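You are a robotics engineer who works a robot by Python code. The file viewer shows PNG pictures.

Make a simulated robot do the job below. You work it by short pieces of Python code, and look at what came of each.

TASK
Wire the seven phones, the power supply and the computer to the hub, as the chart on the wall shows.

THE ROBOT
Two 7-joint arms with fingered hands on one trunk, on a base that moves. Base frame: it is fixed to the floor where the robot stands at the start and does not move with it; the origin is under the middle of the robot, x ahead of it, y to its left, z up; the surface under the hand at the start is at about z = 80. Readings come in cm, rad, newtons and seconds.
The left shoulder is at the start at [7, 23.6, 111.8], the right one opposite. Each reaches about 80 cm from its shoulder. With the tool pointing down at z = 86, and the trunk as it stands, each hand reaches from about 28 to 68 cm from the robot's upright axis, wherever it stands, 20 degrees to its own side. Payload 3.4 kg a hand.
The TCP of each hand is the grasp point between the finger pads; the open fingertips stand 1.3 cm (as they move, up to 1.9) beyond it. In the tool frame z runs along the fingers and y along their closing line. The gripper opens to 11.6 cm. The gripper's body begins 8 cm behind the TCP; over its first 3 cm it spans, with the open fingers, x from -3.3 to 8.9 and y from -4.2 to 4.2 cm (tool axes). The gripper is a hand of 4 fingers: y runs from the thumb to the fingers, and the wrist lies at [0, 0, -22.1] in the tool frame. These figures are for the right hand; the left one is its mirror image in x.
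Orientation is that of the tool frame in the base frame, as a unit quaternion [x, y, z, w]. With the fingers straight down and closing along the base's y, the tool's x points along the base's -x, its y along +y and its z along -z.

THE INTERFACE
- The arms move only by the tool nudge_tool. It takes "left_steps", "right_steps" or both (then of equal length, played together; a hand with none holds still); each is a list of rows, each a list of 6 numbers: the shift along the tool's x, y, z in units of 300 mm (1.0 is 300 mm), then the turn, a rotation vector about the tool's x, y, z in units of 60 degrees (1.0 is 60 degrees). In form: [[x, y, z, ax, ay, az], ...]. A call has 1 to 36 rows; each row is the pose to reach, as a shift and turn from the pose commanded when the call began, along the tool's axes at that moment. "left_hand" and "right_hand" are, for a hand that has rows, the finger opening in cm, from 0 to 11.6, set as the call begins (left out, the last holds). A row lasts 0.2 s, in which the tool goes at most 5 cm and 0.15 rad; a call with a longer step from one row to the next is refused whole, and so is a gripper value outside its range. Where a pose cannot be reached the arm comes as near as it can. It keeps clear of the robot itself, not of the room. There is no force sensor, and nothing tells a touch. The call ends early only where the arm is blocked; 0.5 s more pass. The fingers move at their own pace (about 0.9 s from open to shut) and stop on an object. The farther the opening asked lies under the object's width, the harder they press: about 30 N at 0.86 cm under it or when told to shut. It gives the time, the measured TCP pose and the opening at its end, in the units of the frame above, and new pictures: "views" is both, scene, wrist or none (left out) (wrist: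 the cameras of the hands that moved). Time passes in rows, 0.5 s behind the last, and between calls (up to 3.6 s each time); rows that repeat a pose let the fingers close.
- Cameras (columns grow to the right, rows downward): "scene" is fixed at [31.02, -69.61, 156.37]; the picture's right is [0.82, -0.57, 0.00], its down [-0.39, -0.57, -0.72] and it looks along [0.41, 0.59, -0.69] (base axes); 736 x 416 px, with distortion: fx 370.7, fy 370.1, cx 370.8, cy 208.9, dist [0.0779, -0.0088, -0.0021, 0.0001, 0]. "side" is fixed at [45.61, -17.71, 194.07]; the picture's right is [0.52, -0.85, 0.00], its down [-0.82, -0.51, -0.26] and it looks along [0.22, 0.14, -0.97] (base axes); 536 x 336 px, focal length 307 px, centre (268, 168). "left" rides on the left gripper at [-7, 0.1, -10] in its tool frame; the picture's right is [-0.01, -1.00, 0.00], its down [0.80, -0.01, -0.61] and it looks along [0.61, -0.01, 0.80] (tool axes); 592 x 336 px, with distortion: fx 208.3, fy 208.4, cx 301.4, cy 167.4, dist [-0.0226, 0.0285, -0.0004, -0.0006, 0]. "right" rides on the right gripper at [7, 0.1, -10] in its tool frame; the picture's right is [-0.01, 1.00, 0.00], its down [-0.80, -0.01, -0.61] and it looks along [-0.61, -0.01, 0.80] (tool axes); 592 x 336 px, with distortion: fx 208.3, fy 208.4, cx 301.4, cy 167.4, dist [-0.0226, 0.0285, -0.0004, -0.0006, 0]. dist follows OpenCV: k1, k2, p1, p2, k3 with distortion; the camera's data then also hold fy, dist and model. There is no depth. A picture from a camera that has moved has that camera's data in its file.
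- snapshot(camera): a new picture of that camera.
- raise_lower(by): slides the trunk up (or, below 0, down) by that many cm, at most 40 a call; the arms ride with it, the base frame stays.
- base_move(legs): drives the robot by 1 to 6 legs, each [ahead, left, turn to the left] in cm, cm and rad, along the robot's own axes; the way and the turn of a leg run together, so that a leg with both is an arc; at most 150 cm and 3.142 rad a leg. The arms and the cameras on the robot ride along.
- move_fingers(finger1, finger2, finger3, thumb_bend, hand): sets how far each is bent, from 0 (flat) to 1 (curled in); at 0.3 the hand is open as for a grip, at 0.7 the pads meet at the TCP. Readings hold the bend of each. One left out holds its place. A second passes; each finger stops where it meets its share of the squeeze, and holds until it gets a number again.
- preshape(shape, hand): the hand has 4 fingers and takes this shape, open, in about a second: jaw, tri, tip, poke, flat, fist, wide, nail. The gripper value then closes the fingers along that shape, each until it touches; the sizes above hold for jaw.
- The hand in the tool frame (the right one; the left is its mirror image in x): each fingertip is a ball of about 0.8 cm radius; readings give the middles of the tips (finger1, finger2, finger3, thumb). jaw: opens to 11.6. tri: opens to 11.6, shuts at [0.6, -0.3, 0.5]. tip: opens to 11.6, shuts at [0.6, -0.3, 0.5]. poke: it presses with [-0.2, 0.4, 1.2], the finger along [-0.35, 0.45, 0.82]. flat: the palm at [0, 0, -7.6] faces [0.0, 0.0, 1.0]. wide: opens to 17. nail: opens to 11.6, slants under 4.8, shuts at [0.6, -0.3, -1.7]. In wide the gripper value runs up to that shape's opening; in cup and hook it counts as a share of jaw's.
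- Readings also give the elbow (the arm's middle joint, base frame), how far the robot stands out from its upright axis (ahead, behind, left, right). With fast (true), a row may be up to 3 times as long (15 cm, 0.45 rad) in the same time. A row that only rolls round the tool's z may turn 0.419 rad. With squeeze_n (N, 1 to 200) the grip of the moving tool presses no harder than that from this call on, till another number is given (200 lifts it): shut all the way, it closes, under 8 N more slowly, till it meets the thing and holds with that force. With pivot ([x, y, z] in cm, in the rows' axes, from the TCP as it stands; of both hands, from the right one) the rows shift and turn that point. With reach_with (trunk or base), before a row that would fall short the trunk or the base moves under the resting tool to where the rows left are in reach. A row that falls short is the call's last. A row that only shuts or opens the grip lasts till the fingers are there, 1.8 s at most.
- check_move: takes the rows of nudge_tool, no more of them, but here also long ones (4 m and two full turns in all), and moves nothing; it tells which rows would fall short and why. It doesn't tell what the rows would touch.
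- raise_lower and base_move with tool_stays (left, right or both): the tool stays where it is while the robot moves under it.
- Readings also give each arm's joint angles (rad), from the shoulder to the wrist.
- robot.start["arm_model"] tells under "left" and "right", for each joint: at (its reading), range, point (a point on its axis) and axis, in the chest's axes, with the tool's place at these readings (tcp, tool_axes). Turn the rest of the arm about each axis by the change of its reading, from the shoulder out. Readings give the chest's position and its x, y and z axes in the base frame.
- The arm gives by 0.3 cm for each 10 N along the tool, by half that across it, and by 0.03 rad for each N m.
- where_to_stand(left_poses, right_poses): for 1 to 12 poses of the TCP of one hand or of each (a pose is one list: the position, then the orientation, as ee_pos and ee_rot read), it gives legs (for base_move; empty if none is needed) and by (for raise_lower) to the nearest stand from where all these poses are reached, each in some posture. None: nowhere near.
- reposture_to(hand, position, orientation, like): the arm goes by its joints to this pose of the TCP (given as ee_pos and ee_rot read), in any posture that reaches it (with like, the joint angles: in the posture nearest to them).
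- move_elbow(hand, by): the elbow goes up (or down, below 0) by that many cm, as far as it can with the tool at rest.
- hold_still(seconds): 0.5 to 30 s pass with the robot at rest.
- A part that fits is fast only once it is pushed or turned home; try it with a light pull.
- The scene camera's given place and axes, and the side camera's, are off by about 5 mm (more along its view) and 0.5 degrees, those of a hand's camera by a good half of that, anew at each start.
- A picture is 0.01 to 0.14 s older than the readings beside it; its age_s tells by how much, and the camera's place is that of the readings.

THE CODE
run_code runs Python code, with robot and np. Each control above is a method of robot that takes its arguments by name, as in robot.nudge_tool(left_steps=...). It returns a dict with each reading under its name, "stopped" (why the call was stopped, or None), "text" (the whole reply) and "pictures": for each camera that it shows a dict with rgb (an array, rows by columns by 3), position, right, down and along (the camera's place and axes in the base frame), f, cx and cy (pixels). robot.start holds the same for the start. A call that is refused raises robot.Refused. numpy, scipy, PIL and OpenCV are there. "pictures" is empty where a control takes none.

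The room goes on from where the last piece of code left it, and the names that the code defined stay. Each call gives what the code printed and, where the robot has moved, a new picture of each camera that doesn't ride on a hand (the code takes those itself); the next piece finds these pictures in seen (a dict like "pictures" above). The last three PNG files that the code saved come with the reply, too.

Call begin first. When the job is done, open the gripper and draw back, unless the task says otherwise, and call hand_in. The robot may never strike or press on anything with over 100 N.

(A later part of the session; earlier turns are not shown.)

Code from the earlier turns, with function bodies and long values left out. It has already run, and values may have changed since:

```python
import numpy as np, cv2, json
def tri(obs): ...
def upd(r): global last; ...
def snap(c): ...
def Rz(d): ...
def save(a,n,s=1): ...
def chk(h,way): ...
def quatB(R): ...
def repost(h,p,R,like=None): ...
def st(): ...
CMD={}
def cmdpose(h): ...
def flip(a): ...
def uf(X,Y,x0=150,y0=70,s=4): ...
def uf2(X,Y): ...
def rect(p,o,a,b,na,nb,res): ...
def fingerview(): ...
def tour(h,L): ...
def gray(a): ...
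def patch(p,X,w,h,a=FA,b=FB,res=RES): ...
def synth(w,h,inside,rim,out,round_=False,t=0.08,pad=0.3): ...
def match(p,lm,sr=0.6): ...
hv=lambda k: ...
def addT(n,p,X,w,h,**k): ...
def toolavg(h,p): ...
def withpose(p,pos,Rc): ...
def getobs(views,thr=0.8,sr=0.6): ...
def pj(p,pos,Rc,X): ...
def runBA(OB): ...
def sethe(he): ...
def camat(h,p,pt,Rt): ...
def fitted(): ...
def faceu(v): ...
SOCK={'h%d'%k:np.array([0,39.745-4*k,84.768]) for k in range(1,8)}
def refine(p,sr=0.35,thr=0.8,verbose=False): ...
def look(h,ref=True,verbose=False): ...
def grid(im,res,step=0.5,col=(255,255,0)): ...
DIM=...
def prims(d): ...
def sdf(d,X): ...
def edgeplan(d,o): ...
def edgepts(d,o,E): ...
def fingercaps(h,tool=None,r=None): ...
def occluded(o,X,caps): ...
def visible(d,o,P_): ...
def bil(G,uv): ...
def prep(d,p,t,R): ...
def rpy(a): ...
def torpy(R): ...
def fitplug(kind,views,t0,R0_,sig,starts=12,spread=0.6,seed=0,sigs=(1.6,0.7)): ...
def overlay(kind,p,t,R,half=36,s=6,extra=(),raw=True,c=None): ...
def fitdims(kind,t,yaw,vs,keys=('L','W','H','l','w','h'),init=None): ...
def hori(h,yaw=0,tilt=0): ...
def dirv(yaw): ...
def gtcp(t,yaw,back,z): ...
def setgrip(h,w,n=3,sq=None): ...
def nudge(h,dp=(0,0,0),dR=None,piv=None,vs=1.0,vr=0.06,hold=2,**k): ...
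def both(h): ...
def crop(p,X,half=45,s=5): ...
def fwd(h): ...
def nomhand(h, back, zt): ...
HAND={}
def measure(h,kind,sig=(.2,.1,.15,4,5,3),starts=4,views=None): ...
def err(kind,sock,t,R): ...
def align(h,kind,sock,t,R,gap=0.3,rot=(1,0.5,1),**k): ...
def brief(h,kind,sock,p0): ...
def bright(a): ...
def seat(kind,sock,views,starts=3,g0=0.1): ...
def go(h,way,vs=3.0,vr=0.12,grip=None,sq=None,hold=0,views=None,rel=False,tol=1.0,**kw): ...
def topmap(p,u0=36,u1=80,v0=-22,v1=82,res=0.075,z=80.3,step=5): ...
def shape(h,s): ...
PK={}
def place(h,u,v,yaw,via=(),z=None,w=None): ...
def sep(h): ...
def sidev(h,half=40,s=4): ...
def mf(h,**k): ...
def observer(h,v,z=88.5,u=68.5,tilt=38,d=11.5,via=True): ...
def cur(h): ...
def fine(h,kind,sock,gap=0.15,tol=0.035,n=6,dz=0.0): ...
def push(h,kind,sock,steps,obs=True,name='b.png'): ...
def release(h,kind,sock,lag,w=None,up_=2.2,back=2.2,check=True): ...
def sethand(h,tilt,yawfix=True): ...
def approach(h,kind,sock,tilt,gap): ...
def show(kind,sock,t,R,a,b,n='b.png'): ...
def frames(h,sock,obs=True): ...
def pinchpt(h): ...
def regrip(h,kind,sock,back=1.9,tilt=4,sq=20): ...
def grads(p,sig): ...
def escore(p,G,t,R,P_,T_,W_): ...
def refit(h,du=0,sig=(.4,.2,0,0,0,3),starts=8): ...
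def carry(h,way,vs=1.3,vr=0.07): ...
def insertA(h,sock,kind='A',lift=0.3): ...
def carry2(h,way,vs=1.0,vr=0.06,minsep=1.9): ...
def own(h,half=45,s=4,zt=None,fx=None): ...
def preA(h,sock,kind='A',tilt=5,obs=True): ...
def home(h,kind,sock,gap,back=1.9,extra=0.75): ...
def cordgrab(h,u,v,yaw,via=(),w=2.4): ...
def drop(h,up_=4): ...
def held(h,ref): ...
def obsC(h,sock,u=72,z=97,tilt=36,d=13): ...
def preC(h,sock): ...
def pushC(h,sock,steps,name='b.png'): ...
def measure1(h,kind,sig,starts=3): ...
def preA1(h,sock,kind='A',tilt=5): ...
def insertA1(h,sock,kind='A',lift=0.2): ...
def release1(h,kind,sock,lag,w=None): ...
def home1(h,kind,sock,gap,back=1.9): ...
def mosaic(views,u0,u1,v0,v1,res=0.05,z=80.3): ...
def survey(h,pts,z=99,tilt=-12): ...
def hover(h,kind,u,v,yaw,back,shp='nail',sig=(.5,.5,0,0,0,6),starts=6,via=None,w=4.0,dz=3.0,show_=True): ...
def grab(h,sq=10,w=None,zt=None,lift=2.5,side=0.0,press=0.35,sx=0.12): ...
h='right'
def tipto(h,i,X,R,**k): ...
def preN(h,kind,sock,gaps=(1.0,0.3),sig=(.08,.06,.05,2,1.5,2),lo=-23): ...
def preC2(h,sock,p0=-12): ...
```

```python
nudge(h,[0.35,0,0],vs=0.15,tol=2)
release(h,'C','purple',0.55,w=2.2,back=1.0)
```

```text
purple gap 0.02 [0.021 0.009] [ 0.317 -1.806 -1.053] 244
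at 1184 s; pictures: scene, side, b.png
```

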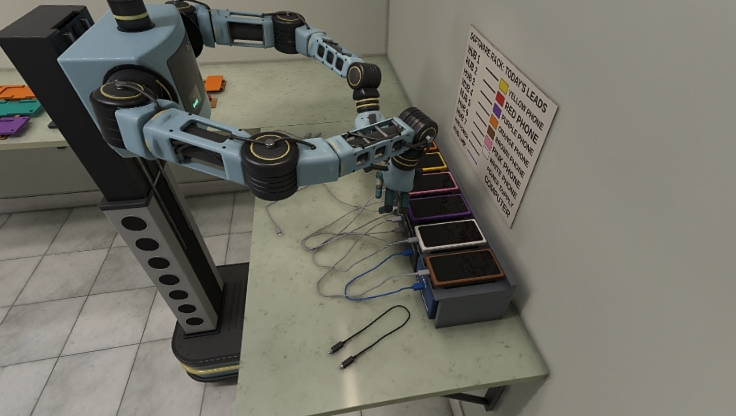

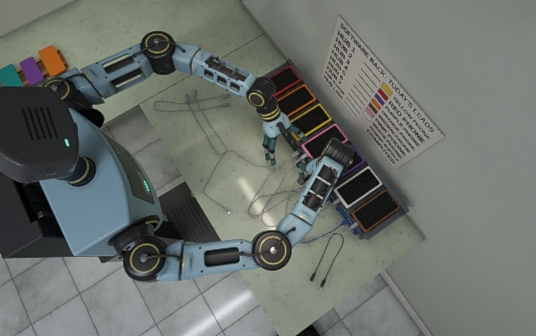

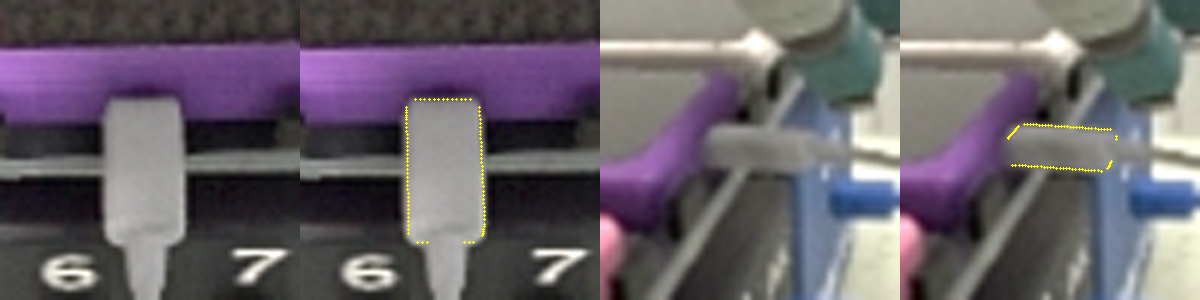

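```python
go('left',[([66,44,104],hori('left',-70,25)),([56,72,104],hori('left',-20,5))])
go(h,[([66,14,100],hori(h,0,-5))],vs=2)
way=[([58,0,100],hori(h,-60)),([58,-10,94],hori(h,-130)),([60,-12,86],hori(h,-155))]
print(chk(h,way+[([62,-14,79.2],hori(h,-155))]))
print(chk(h,[([50,-10,118],hori(h,-120)),([50,10,118],hori(h,-90)),([50,45,118],hori(h,-60))]))
print([ (np.round(j['range'],2)) for j in robot.start['arm_model']['right']['joints']] if 'joints' in robot.start['arm_model']['right'] else robot.start['arm_model']['right'].keys())
```

```text
every row is in reach
right fingertips at the last pose, as now bent (base frame): [[52.2, -41.7, 80.7], [48.4, -41.8, 80.7], [48.4, -36.2, 80.6], [52.2, -36.3, 80.7]]
right hand would fall short: row 3 (row 3: joint 2 at its end (1 is at the shoulder); short by 10.8 cm and 0.175 rad; another posture of the arm reaches the last pose; with reach_with the robot looks for a place from which the rows are in reach)
right fingertips at the last pose, as now bent (base frame): [[66.9, 21.7, 119.5], [67.3, 17.9, 119.5], [61.7, 17.4, 119.4], [61.5, 21.2, 119.5]]
dict_keys(['at', 'range', 'point', 'axis', 'slides', 'tcp', 'tool_axes'])
at 1190 s; pictures: scene, side
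```

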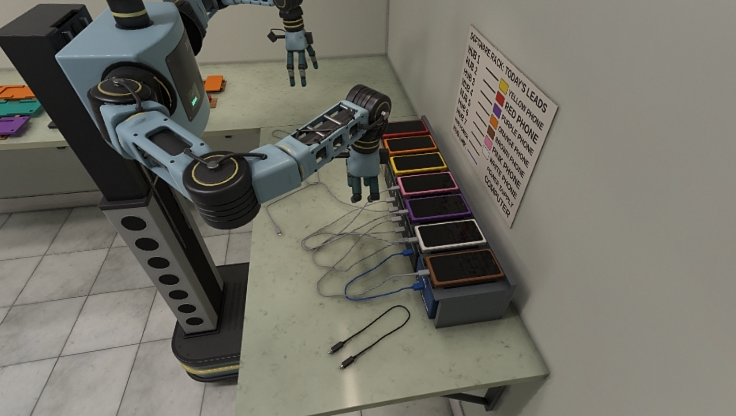

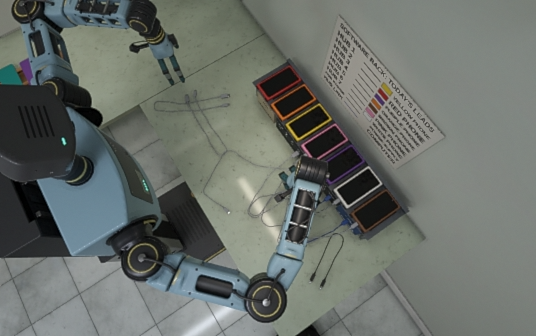

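```python
print(np.round(robot.start['arm_model']['right']['range'],2))
shape(h,'wide')
go(h,[([58,0,100],hori(h,-50)),([55,-9,90],hori(h,-75)),([55.5,-10.5,84.5],hori(h,-75))],hold=2,grip=13)
v1=look(h)
go(h,[([58,-12,87],hori(h,-120)),([60,-13,84.5],hori(h,-155))],hold=2)
v2=look(h)
save(np.hstack([topmap(v1,52,66,-20,-6,0.025,step=1,z=80.5),topmap(v2,52,66,-20,-6,0.025,step=1,z=80.5)]),'a.png')
save(np.hstack([bright(crop(v,np.array([58,-13.5,80.5]),60,5)) for v in(v1,v2)]),'b.png');st()
```

```text
[[-1.15  2.97]
 [-0.4   2.57]
 [-2.57  2.57]
 [ 0.03  2.51]
 [-2.86  2.86]
 [-2.01  2.01]
 [-3.    3.  ]]
left [ 55.835  72.082 103.85 ] rpy [ -0.063   4.937 160.025] q [1.857, 1.517, -1.716, 2.265, 1.635, -1.587, -1.164] w 11.52
right [ 60.014 -13.077  84.76 ] rpy [  -0.115    0.115 -154.9  ] q [1.012, 1.391, -1.395, 1.372, 1.552, -1.183, 1.103] w 13.08
chest [ 18.406  40.812 122.05 ] t 1198.8
at 1199 s; pictures: scene, side, a.png, b.png
```

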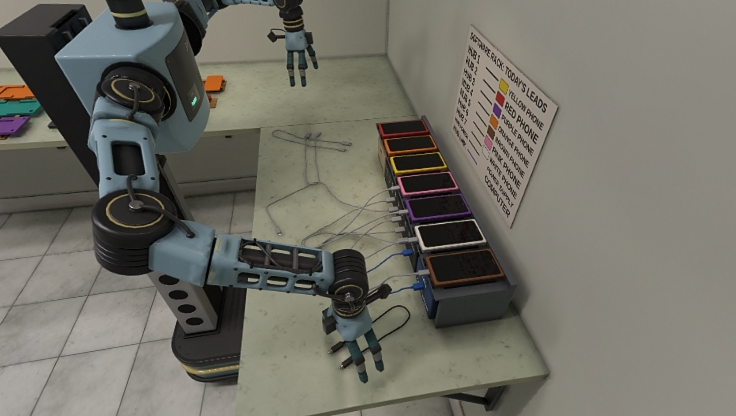

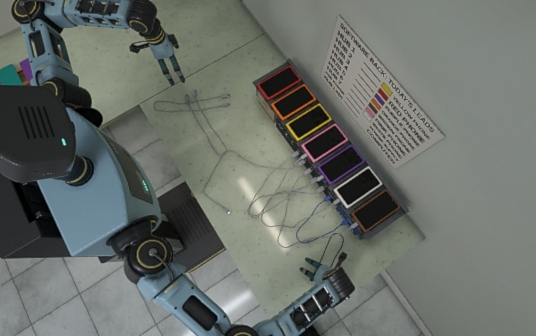

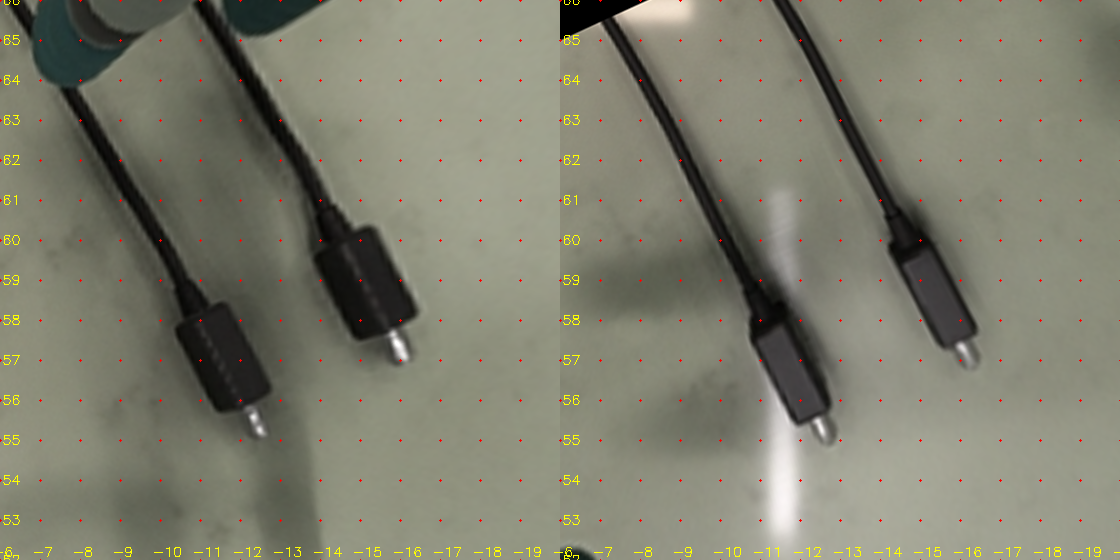

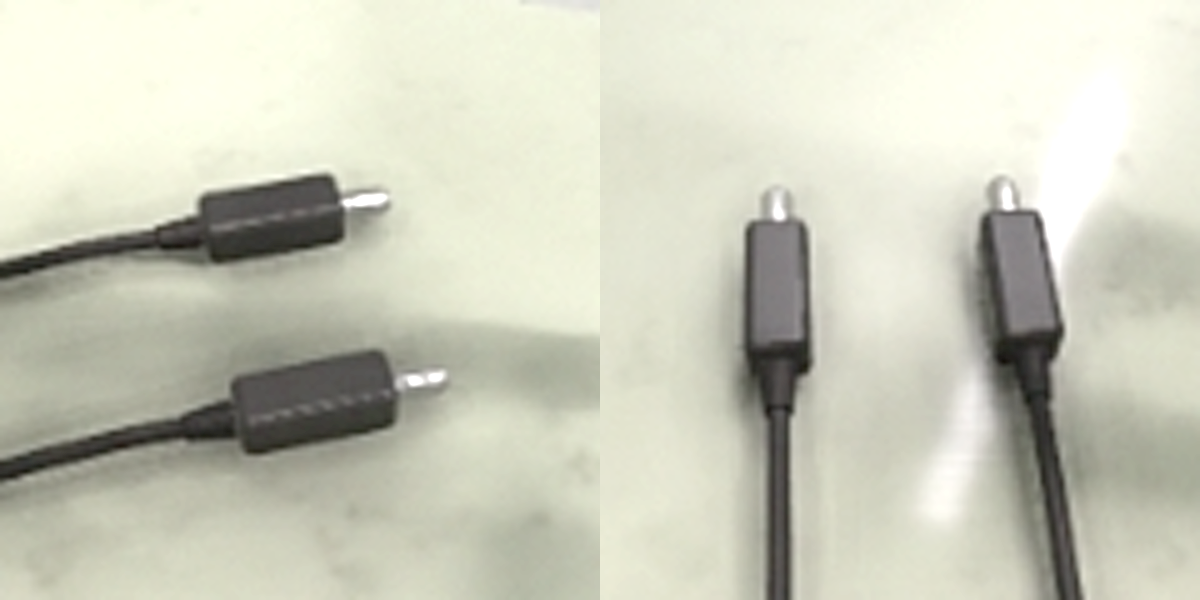

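```python
DIM['P']=dict(L=2.3,W=0.95,H=0.95,r=0.1,l=0.85,w=0.5,h=0.5,cyl=False,cyls=True)
for v in(v1,v2): v['caps']=[]
d1,t1,y1=fitdims('P',[55.8,-12.2,80.45],-153,[v1,v2])
d2,t2,y2=fitdims('P',[57.7,-15.75,80.45],-153,[v1,v2])
DIM['P']={k:((d1[k]+d2[k])/2 if k in 'LWHlwh' else d1[k]) for k in d1};print(DIM['P'])
save(np.vstack([np.hstack([overlay('P',v,t,Rz(y),half=28,s=5) for v in(v1,v2)]) for t,y in((t1,y1),(t2,y2))]),'a.png')
```

```text
P {'L': 2.461, 'W': 1.015, 'H': 0.935, 'r': 0.1, 'l': 0.767, 'w': 0.196, 'h': 0.498, 'cyl': 0.0, 'cyls': 1.0} [ 55.849 -12.231  80.447] -152.4 -497
P {'L': 2.53, 'W': 1.081, 'H': 0.88, 'r': 0.1, 'l': 0.783, 'w': 0.2, 'h': 0.498, 'cyl': 0.0, 'cyls': 1.0} [ 57.764 -15.82   80.42 ] -152.3 -538
{'L': np.float64(2.495452267351604), 'W': np.float64(1.0484212569850673), 'H': np.float64(0.9072498974797756), 'r': 0.1, 'l': np.float64(0.7750289410994216), 'w': np.float64(0.19822721063902865), 'h': np.float64(0.4978258293328702), 'cyl': False, 'cyls': True}
at 1199 s; pictures: a.png
```

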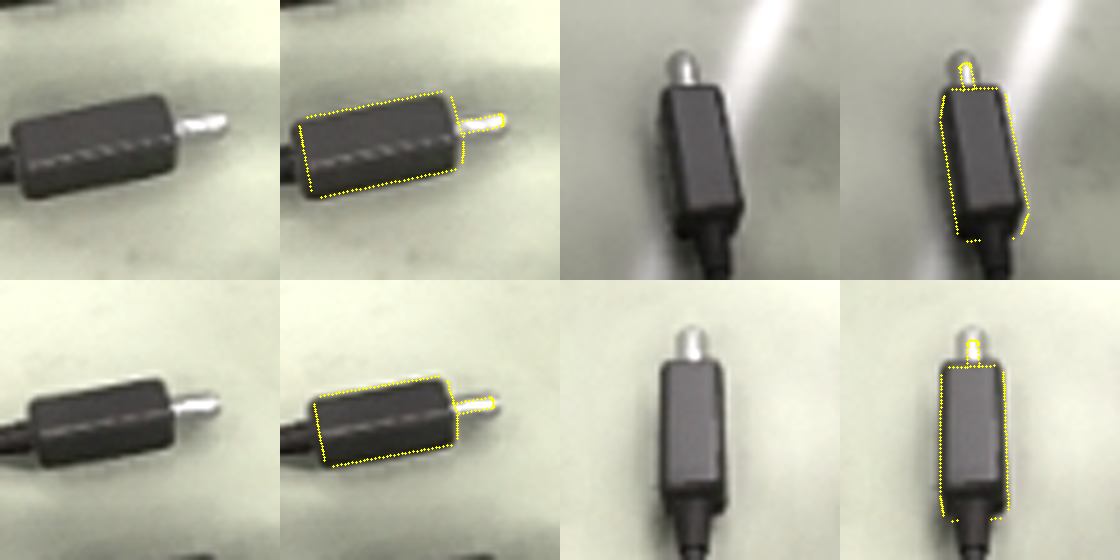

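```python
DIM['P']=dict(L=2.47,W=0.99,H=0.97,r=0.1,l=0.9,w=0.48,h=0.48,cyl=False,cyls=True)
hover(h,'P',57.76,-15.82,-152.3,1.5,shp='jaw',w=3.0)
```

```text
found [ 57.745 -15.771  80.465] -151.4 scores [164, 204, 208, 204, 137] n 0
at 1201 s; pictures: scene, side, a.png
```

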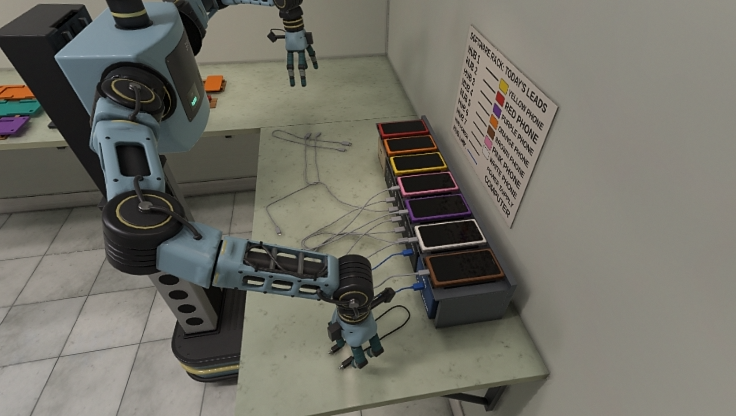

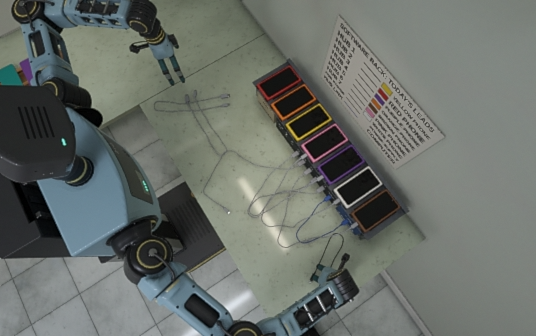

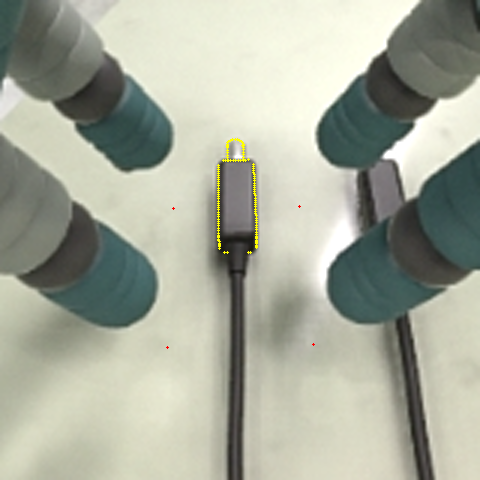

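```python
PK[h]['back']=1.7
grab(h,sq=12,lift=2.5,w=1.9,press=0.3)
```

```text
refit [-0.13   0.074  0.   ] -0.7
down [-0.143 -0.026 -0.062]
sep (2.25, 1.17) (2.25, 1.17)
at 1208 s; pictures: scene, side, a.png
```

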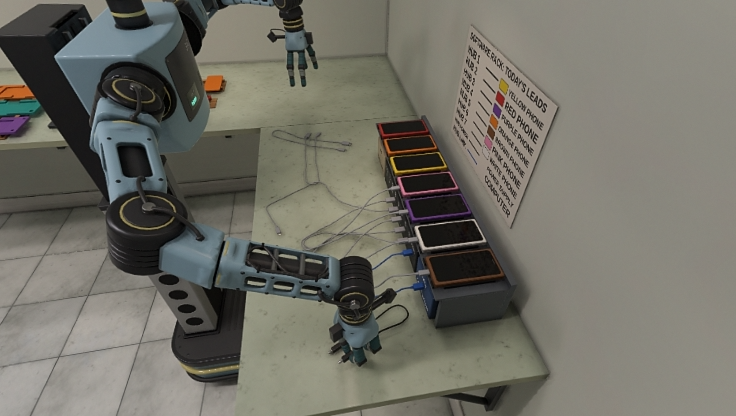

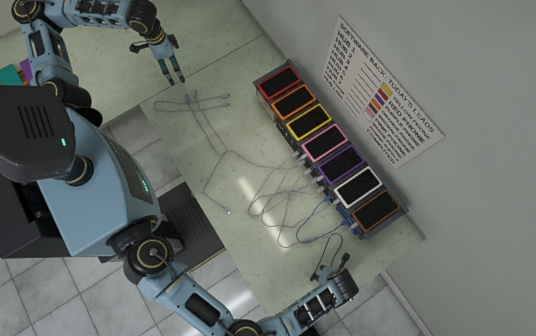

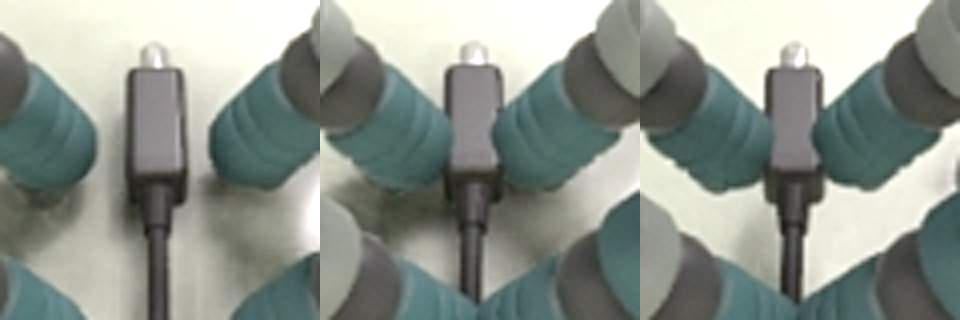

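```python
ok=carry2(h,[([54,-18,89],-150),([50,-17,97],-130),([49,-13,102],-105)],vs=1.2,minsep=1.9)
if ok:
    r=upd(robot.raise_lower(by=18));CMD.clear();print(r['text'][:300]);st();print(sep(h))
    PK[h]['ims'].append(own(h,40));save(np.hstack(PK[h]['ims'][-4:]),'a.png')
```

```text
[54, -18, 89] (2.25, 1.17)
[50, -17, 97] (2.25, 1.17)
[49, -13, 102] (2.25, 1.17)
t: 1218.9
left_ee_pos: [81.17, 41.58, 121.91]
left_ee_rot: [0.923, -0.383, 0.041, 0.017]
left_gripper_width: 11.52
left_shape: jaw
left_bend: [0.3, 0.3, 0.3, 0.31]
left_fingertips: [[-1.89, 6.62, 0.52], [1.9, 6.65, 0.42], [1.84, -6.63, 0.48], [-1.95, -6.57, 0.38]]
left_joint angles: [1.89, 1.513, -1
left [ 55.867  72.086 121.91 ] rpy [ -0.001   5.086 160.028] q [1.89, 1.513, -1.745, 2.262, 1.641, -1.588, -1.166] w 11.52
right [ 49.092 -13.003 120.01 ] rpy [  -0.166    0.457 -104.846] q [1.136, 1.943, -1.189, 1.89, 1.717, -1.499, 0.227] w 0.15
chest [ 18.546  40.701 139.64 ] t 1218.9
(2.25, 1.17)
at 1220 s; pictures: scene, side, a.png
```

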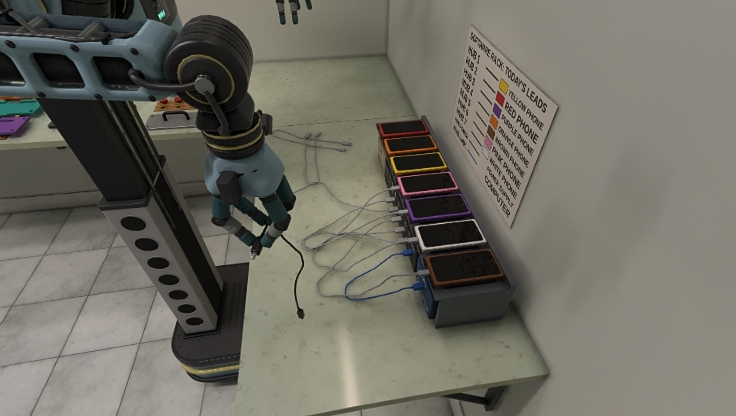

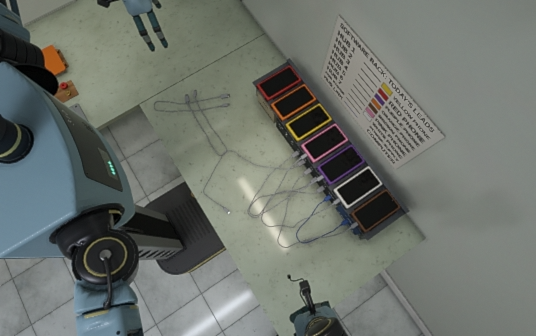

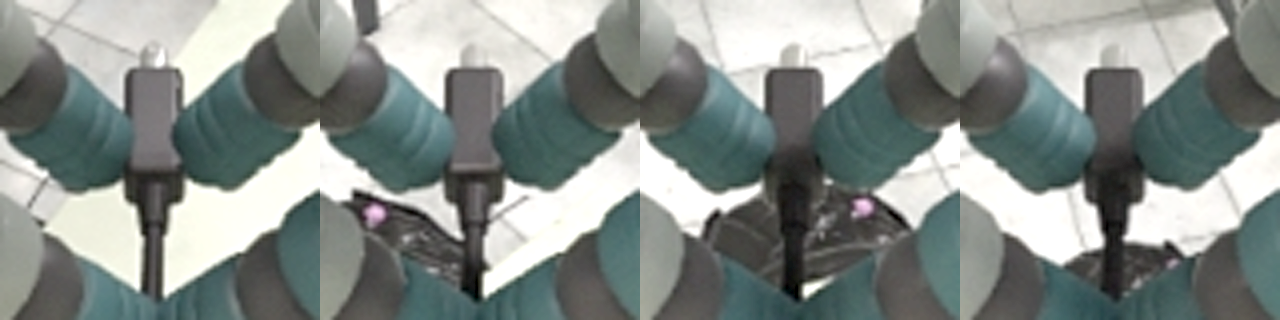

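```python
S1,S2=snap('scene'),snap('side')
try: print(tri([S1,S2],[(300,314),(289,277)]))
except Exception as e: print(e)
print(chk(h,[([51,10,120],hori(h,-70)),([51,30,120],hori(h,-30)),([52,45,120],hori(h,0))]))
```

```text
tri() takes 1 positional argument but 2 were given
every row is in reach
right fingertips at the last pose, as now bent (base frame): [[64.5, 20.1, 119.3], [68.2, 18.9, 119.2], [67.3, 16.9, 119.3], [64.0, 19.0, 119.3]]
at 1225 s; pictures: scene, side
```

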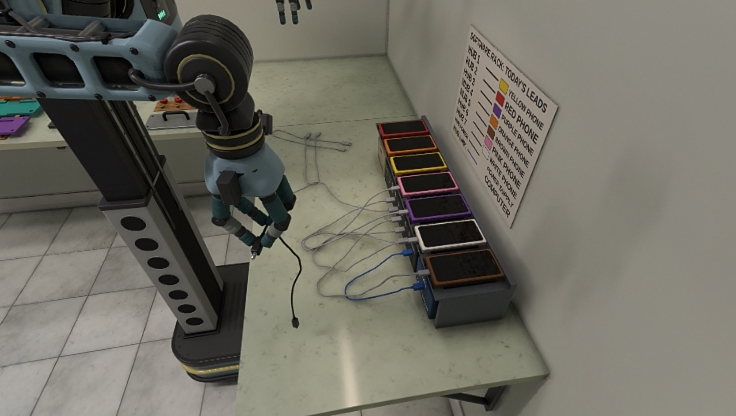

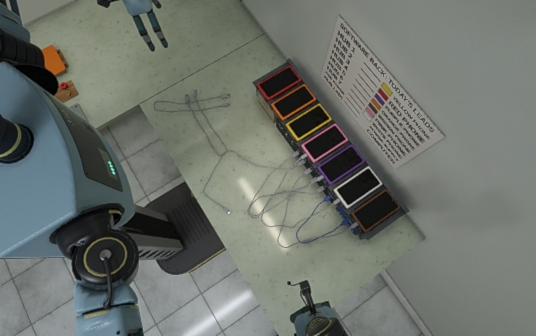

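```python
print(tri([(S1,(295,323)),(S2,(290,283))]))
go('left',[([50,80,122],hori('left',0,5))])
way=[([51,10,120],-70),([51,30,120],-45),([52,48,120],-30)]
print(chk(h,[(p,hori(h,y)) for p,y in way]))
carry2(h,way,vs=1.5,minsep=1.9);st()
```

```text
(array([49.227, -8.966, 87.391]), [array([ 0.7, -0.2]), array([-0.3,  0.3])])
every row is in reach
right fingertips at the last pose, as now bent (base frame): [[66.9, 23.4, 119.7], [69.4, 20.6, 119.6], [67.6, 19.3, 119.7], [65.9, 22.7, 119.7]]
[51, 10, 120] (2.25, 1.17)
[51, 30, 120] (2.25, 1.17)
[52, 48, 120] (2.25, 1.03)
left [ 49.929  80.071 121.98 ] rpy [   0.128    4.727 -179.878] q [1.946, 1.892, -1.756, 2.356, 1.569, -1.698, -1.091] w 11.52
right [ 52.043  47.977 119.92 ] rpy [ -0.301  -0.415 -29.925] q [1.466, 0.077, -1.438, 1.791, 1.489, -1.723, 0.648] w 0.12
chest [ 18.55   41.023 140.6  ] t 1244.1
at 1245 s; pictures: scene, side, a.png
```

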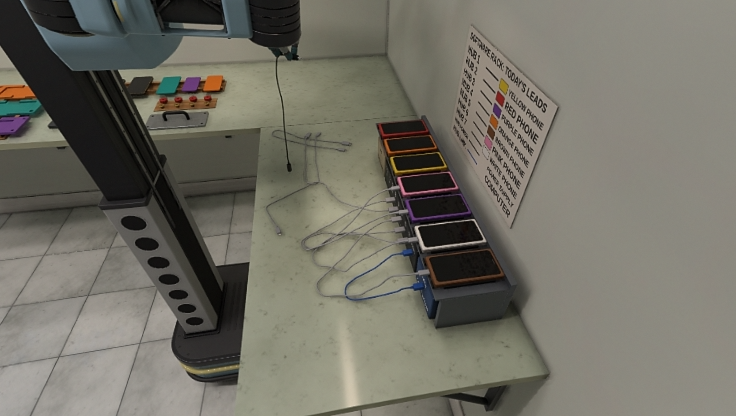

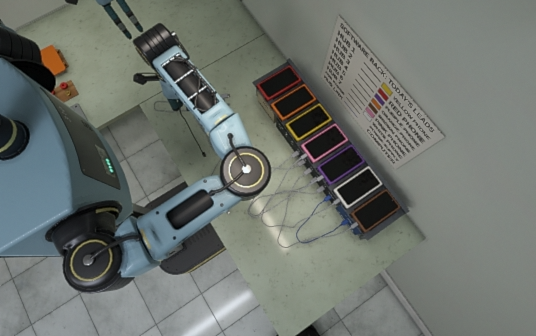

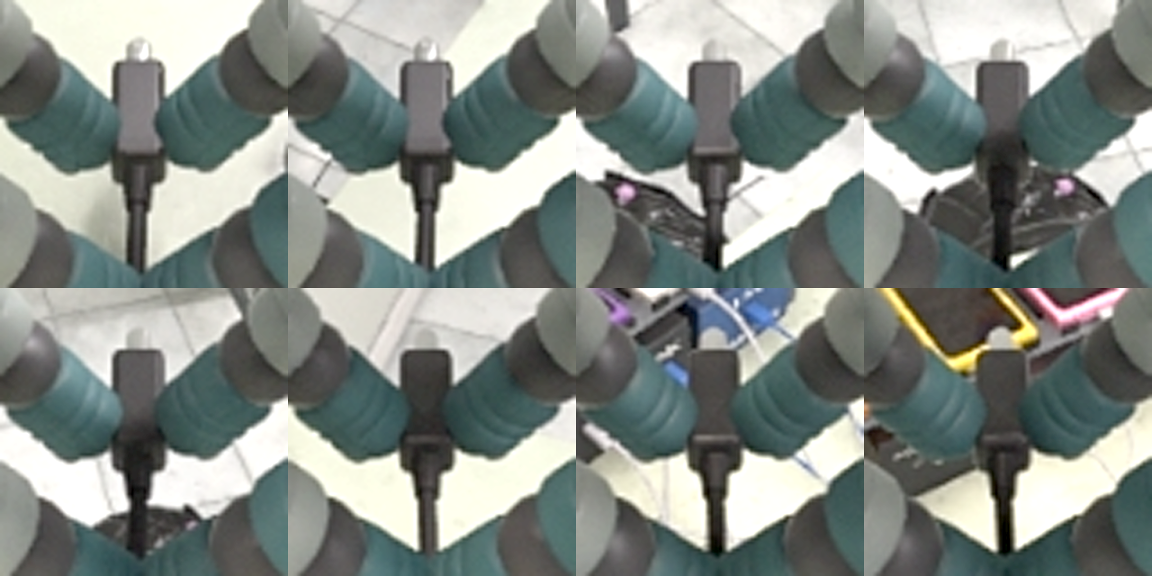

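```python
upd(robot.hold_still(seconds=2))
upd(robot.raise_lower(by=-5.5));CMD.clear()
carry2(h,[([56,46,112],-25),([61,43,106],-15)],vs=0.8)
upd(robot.raise_lower(by=-12.5));CMD.clear()
carry2(h,[([65,40.5,89],0),([68,39.75,85.3],0)],vs=1.0);st()
```

```text
[56, 46, 112] (2.25, 1.03)
[61, 43, 106] (2.25, 1.03)
[65, 40.5, 89] (2.25, 1.05)
[68, 39.75, 85.3] (2.25, 1.05)
left [ 50.092  80.17  103.83 ] rpy [   0.098    4.838 -179.991] q [1.922, 1.892, -1.73, 2.354, 1.576, -1.695, -1.094] w 11.52
right [67.89  39.653 85.28 ] rpy [-0.025  0.112 -0.082] q [1.253, 0.183, -1.602, 1.234, 1.304, -1.386, -0.496] w 0.12
chest [ 18.618  40.9   122.37 ] t 1261.5
at 1262 s; pictures: scene, side, a.png
```

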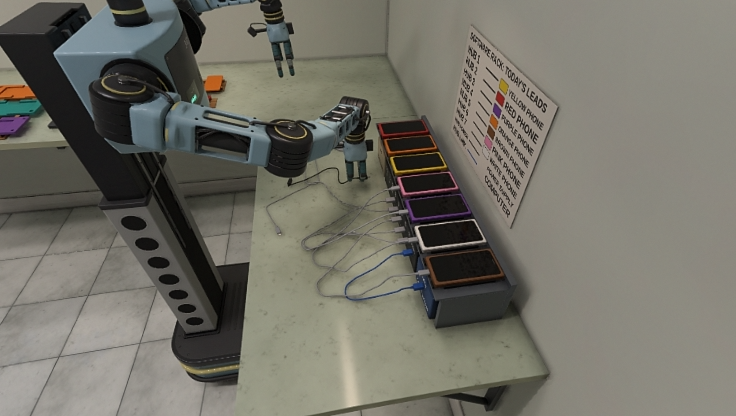

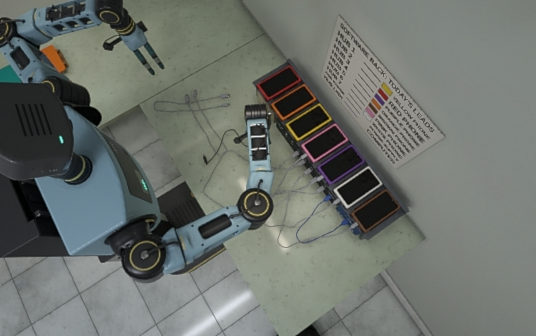

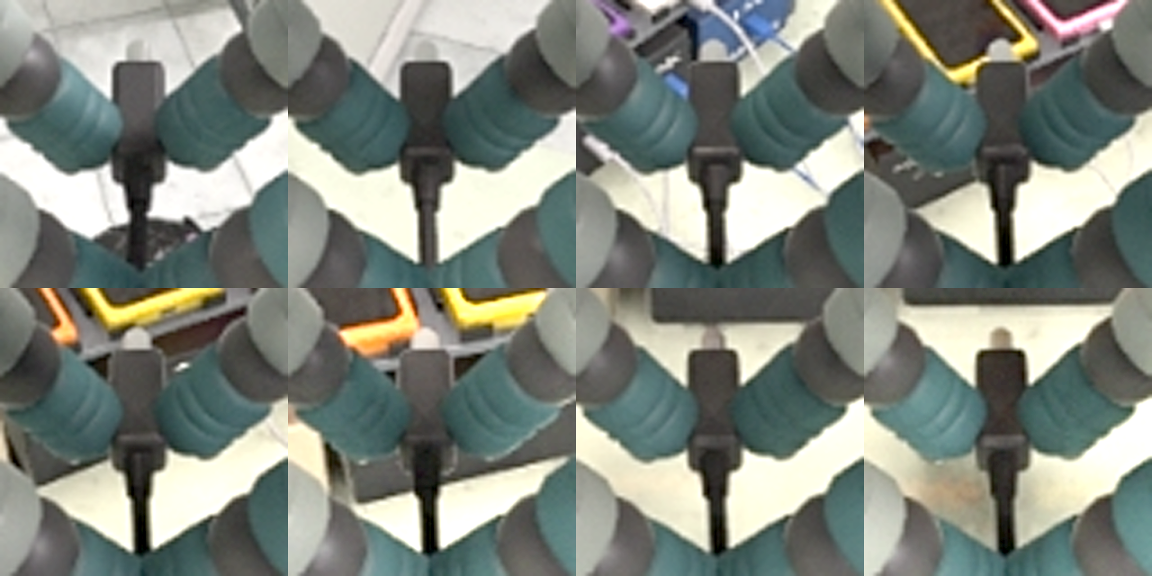

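```python
go('left',[([60,72,100],hori('left',-50,20))])
observer(h,SOCK['hP'][1],z=87.5,d=12.5,u=68.3)
print(fwd(h).T@HAND[h][0],torpy(fwd(h).T@HAND[h][1]))
t,R,a,b=measure(h,'P',sig=(.12,.06,.1,2,3,2),starts=4)
save(np.vstack([overlay('P',a,t,R,half=30,s=6),overlay('P',b,t,R,half=30,s=6)]),'a.png')
save(b,'b.png',2)
```

```text
[ 3.466  0.    -0.955] [-0.223 -0.319  0.014]
plug [71.498 39.785 84.293] rpy [-0.659  1.033 -0.254] inhand [ 3.638  0.007 -0.957] [-0.784  0.84  -0.239] score 270 n 6 5
at 1267 s; pictures: scene, side, a.png, b.png
```

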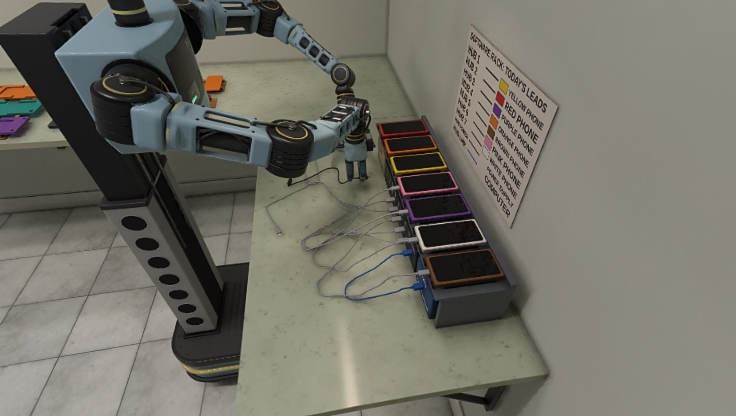

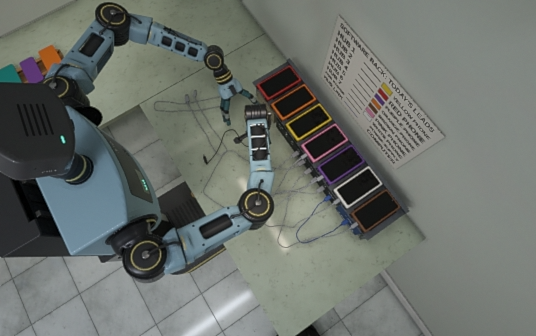

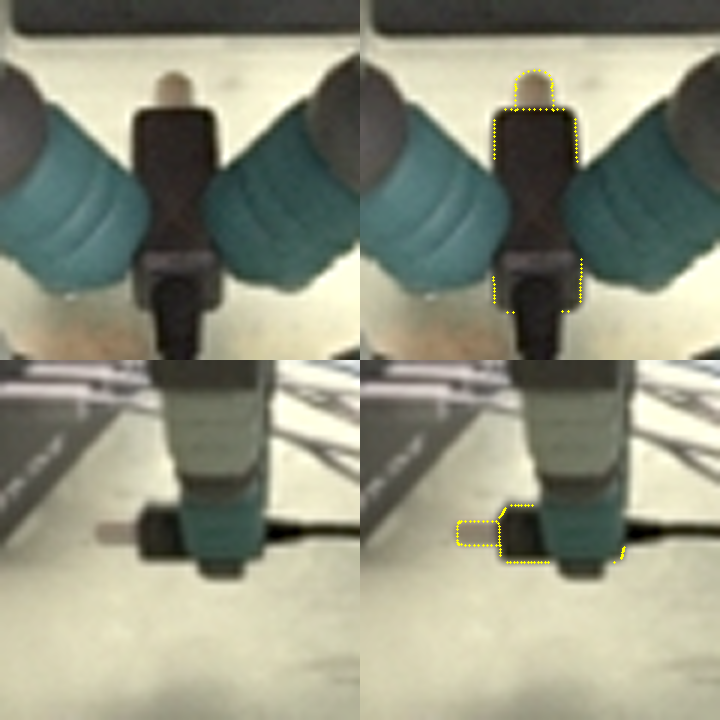

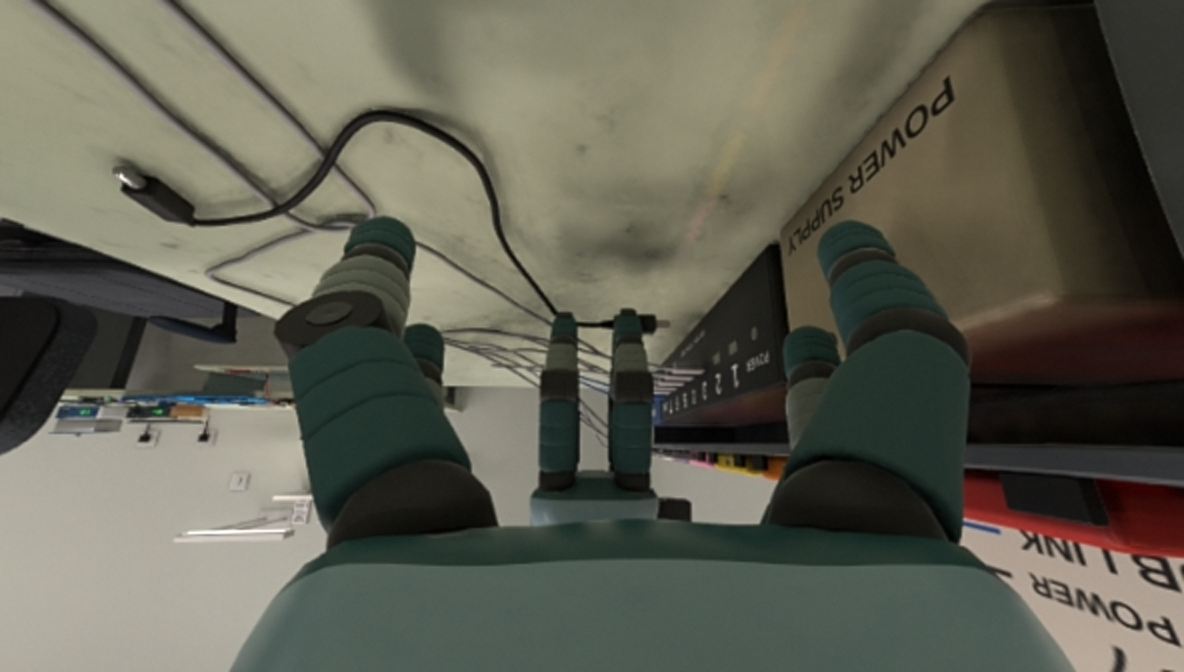

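```python
approach(h,'P','hP',3,1.5)
t,R,a,b=measure(h,'P',sig=(.04,.03,.03,.7,.7,.7),starts=1)
approach(h,'P','hP',3,0.35)
t,R,a,b=measure(h,'P',sig=(.03,.03,.03,.5,.5,.5),starts=1);print(err('P','hP',t,R),sep(h))
show('P','hP',t,R,a,b)
```

```text
plug [75.228 39.814 84.687] rpy [-0.432 -2.145  0.72 ] inhand [ 3.638  0.01  -0.94 ] [-0.81   0.644 -0.144] score 188 n 6 5
plug [76.39  39.768 84.687] rpy [-0.277 -2.316  0.026] inhand [ 3.635  0.025 -0.954] [-0.843  0.877  0.102] score 146 n 5 2
[-0.306  0.021 -0.044] (2.25, 1.05)
at 1270 s; pictures: scene, side, b.png
```

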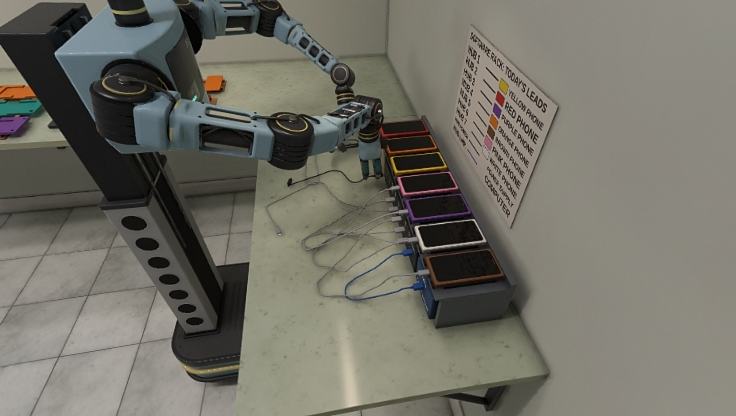

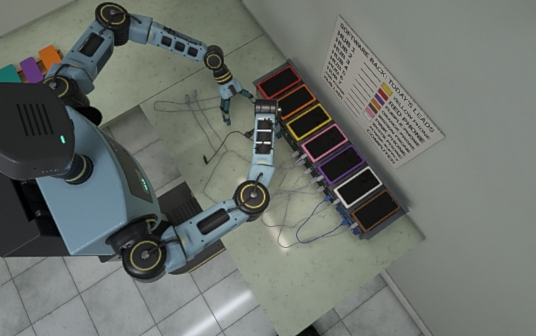

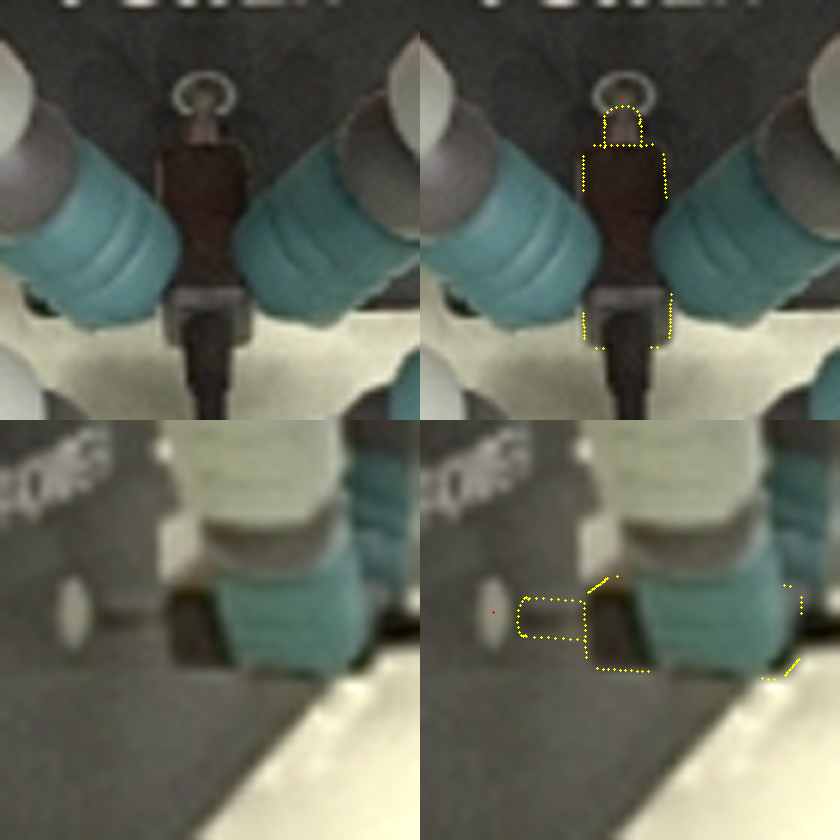

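```python
nudge(h,[0.2,-0.01,0.06],vs=0.15)
lag=push(h,'P','hP',[0.3,0.3,0.35,0.35])
```

```text
gap(no slip) 0.84 lag 0.09 [0.015 0.005] (2.25, 1.05) 6
gap(no slip) 0.66 lag 0.20 [0.029 0.006] (2.25, 1.05) 6
gap(no slip) 0.42 lag 0.31 [0.037 0.018] (2.25, 1.05) 7
gap(no slip) 0.08 lag 0.33 [0.049 0.007] (2.25, 1.05) 7
at 1275 s; pictures: scene, side, b.png
```

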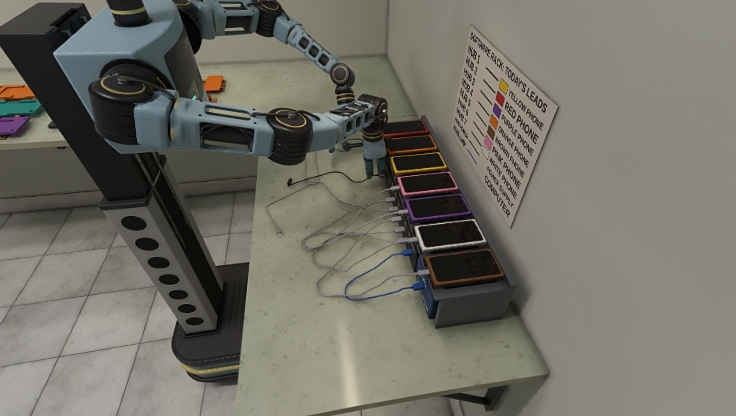

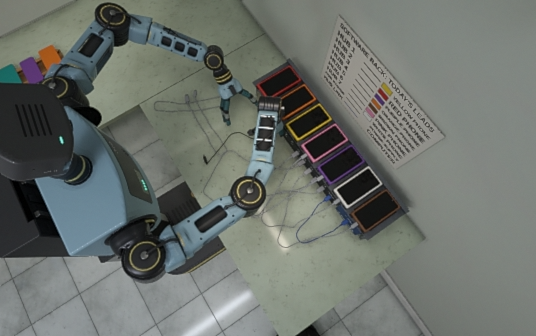

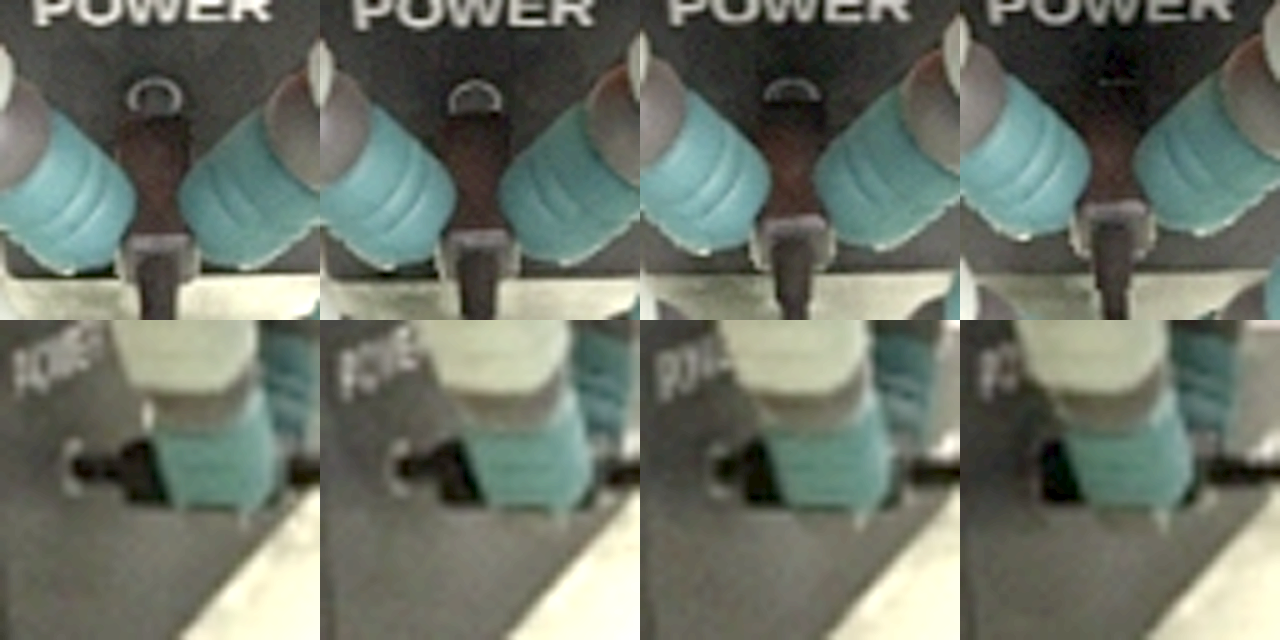

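```python
lag=push(h,'P','hP',[0.25,0.25])
```

```text
gap(no slip) -0.08 lag 0.09 [0.021 0.025] (2.25, 1.05) 7
gap(no slip) -0.18 lag 0.24 [0.028 0.021] (2.25, 1.05) 6
at 1277 s; pictures: scene, side, b.png
```

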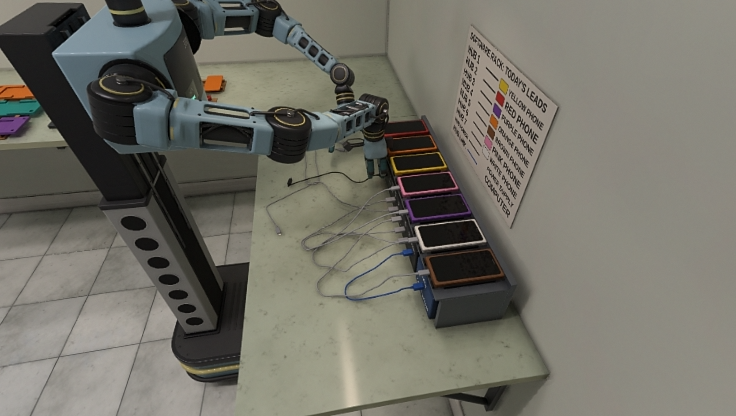

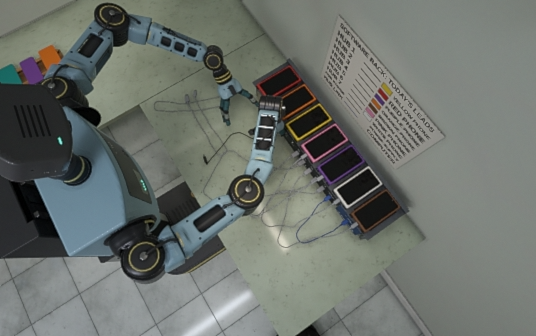

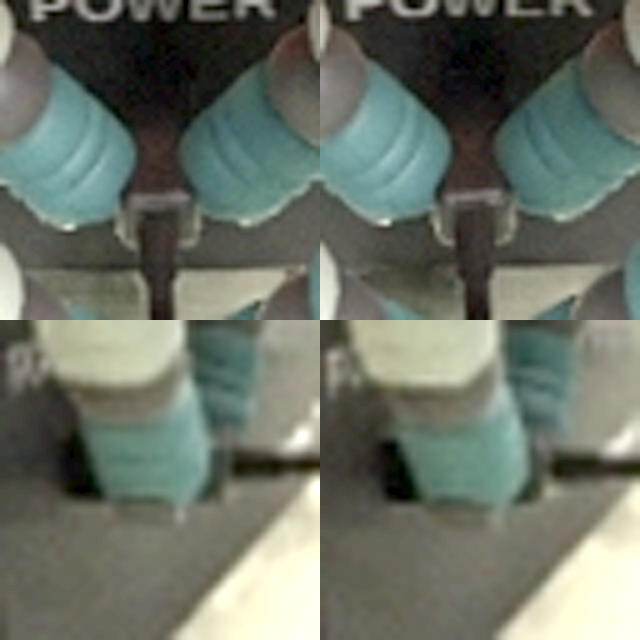

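```python
release(h,'P','hP',0.55,w=2.2,back=2.0)
```

```text
hP gap -0.09 [ 0.046 -0.059] [-0.026  0.144  3.624] 126
at 1281 s; pictures: scene, side, b.png
```

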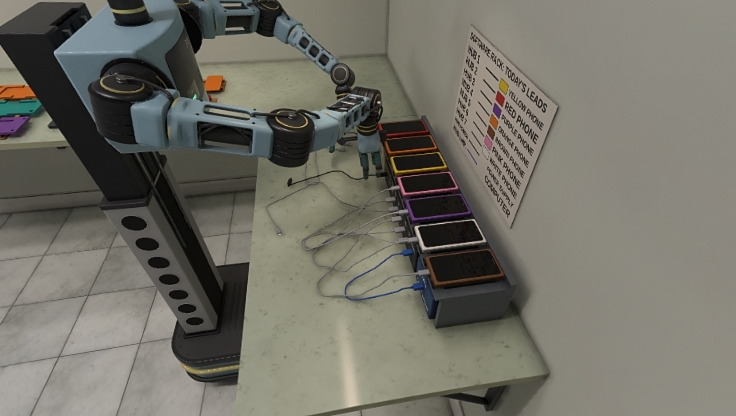

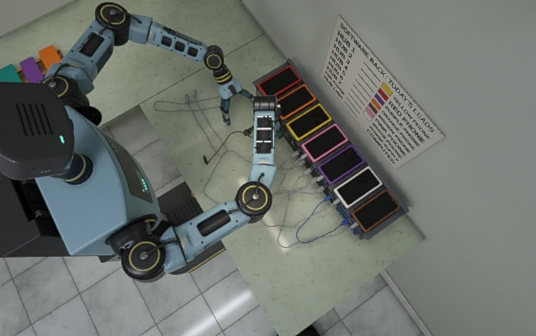

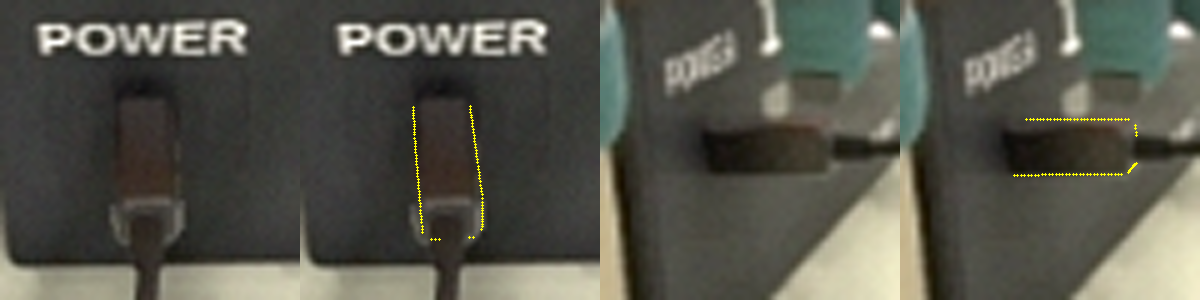

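```python
go(h,[([68,39.75,98],hori(h,0,3)),([62,24,104],hori(h,30,10))],vs=2.5)
h='left'
go(h,[([62,58,96],hori(h,-50,15)),([50,50,94],hori(h,30,-5)),([51,46,92],hori(h,110,-5))],hold=2)
a=look(h);save(topmap(a,38,64,34,66,0.035,step=2),'a.png');st()
```

```text
left [50.971 45.973 91.84 ] rpy [  0.204  -4.861 -69.697] q [1.806, 0.513, -2.075, 2.227, 1.454, -1.066, 2.058] w 11.55
right [ 62.081  23.979 104.   ] rpy [ 0.028 -9.767 30.162] q [1.491, 0.956, -1.368, 2.093, 1.501, -1.571, -0.979] w 4.52
chest [ 18.599  40.681 122.49 ] t 1292.6
at 1293 s; pictures: scene, side, a.png
```

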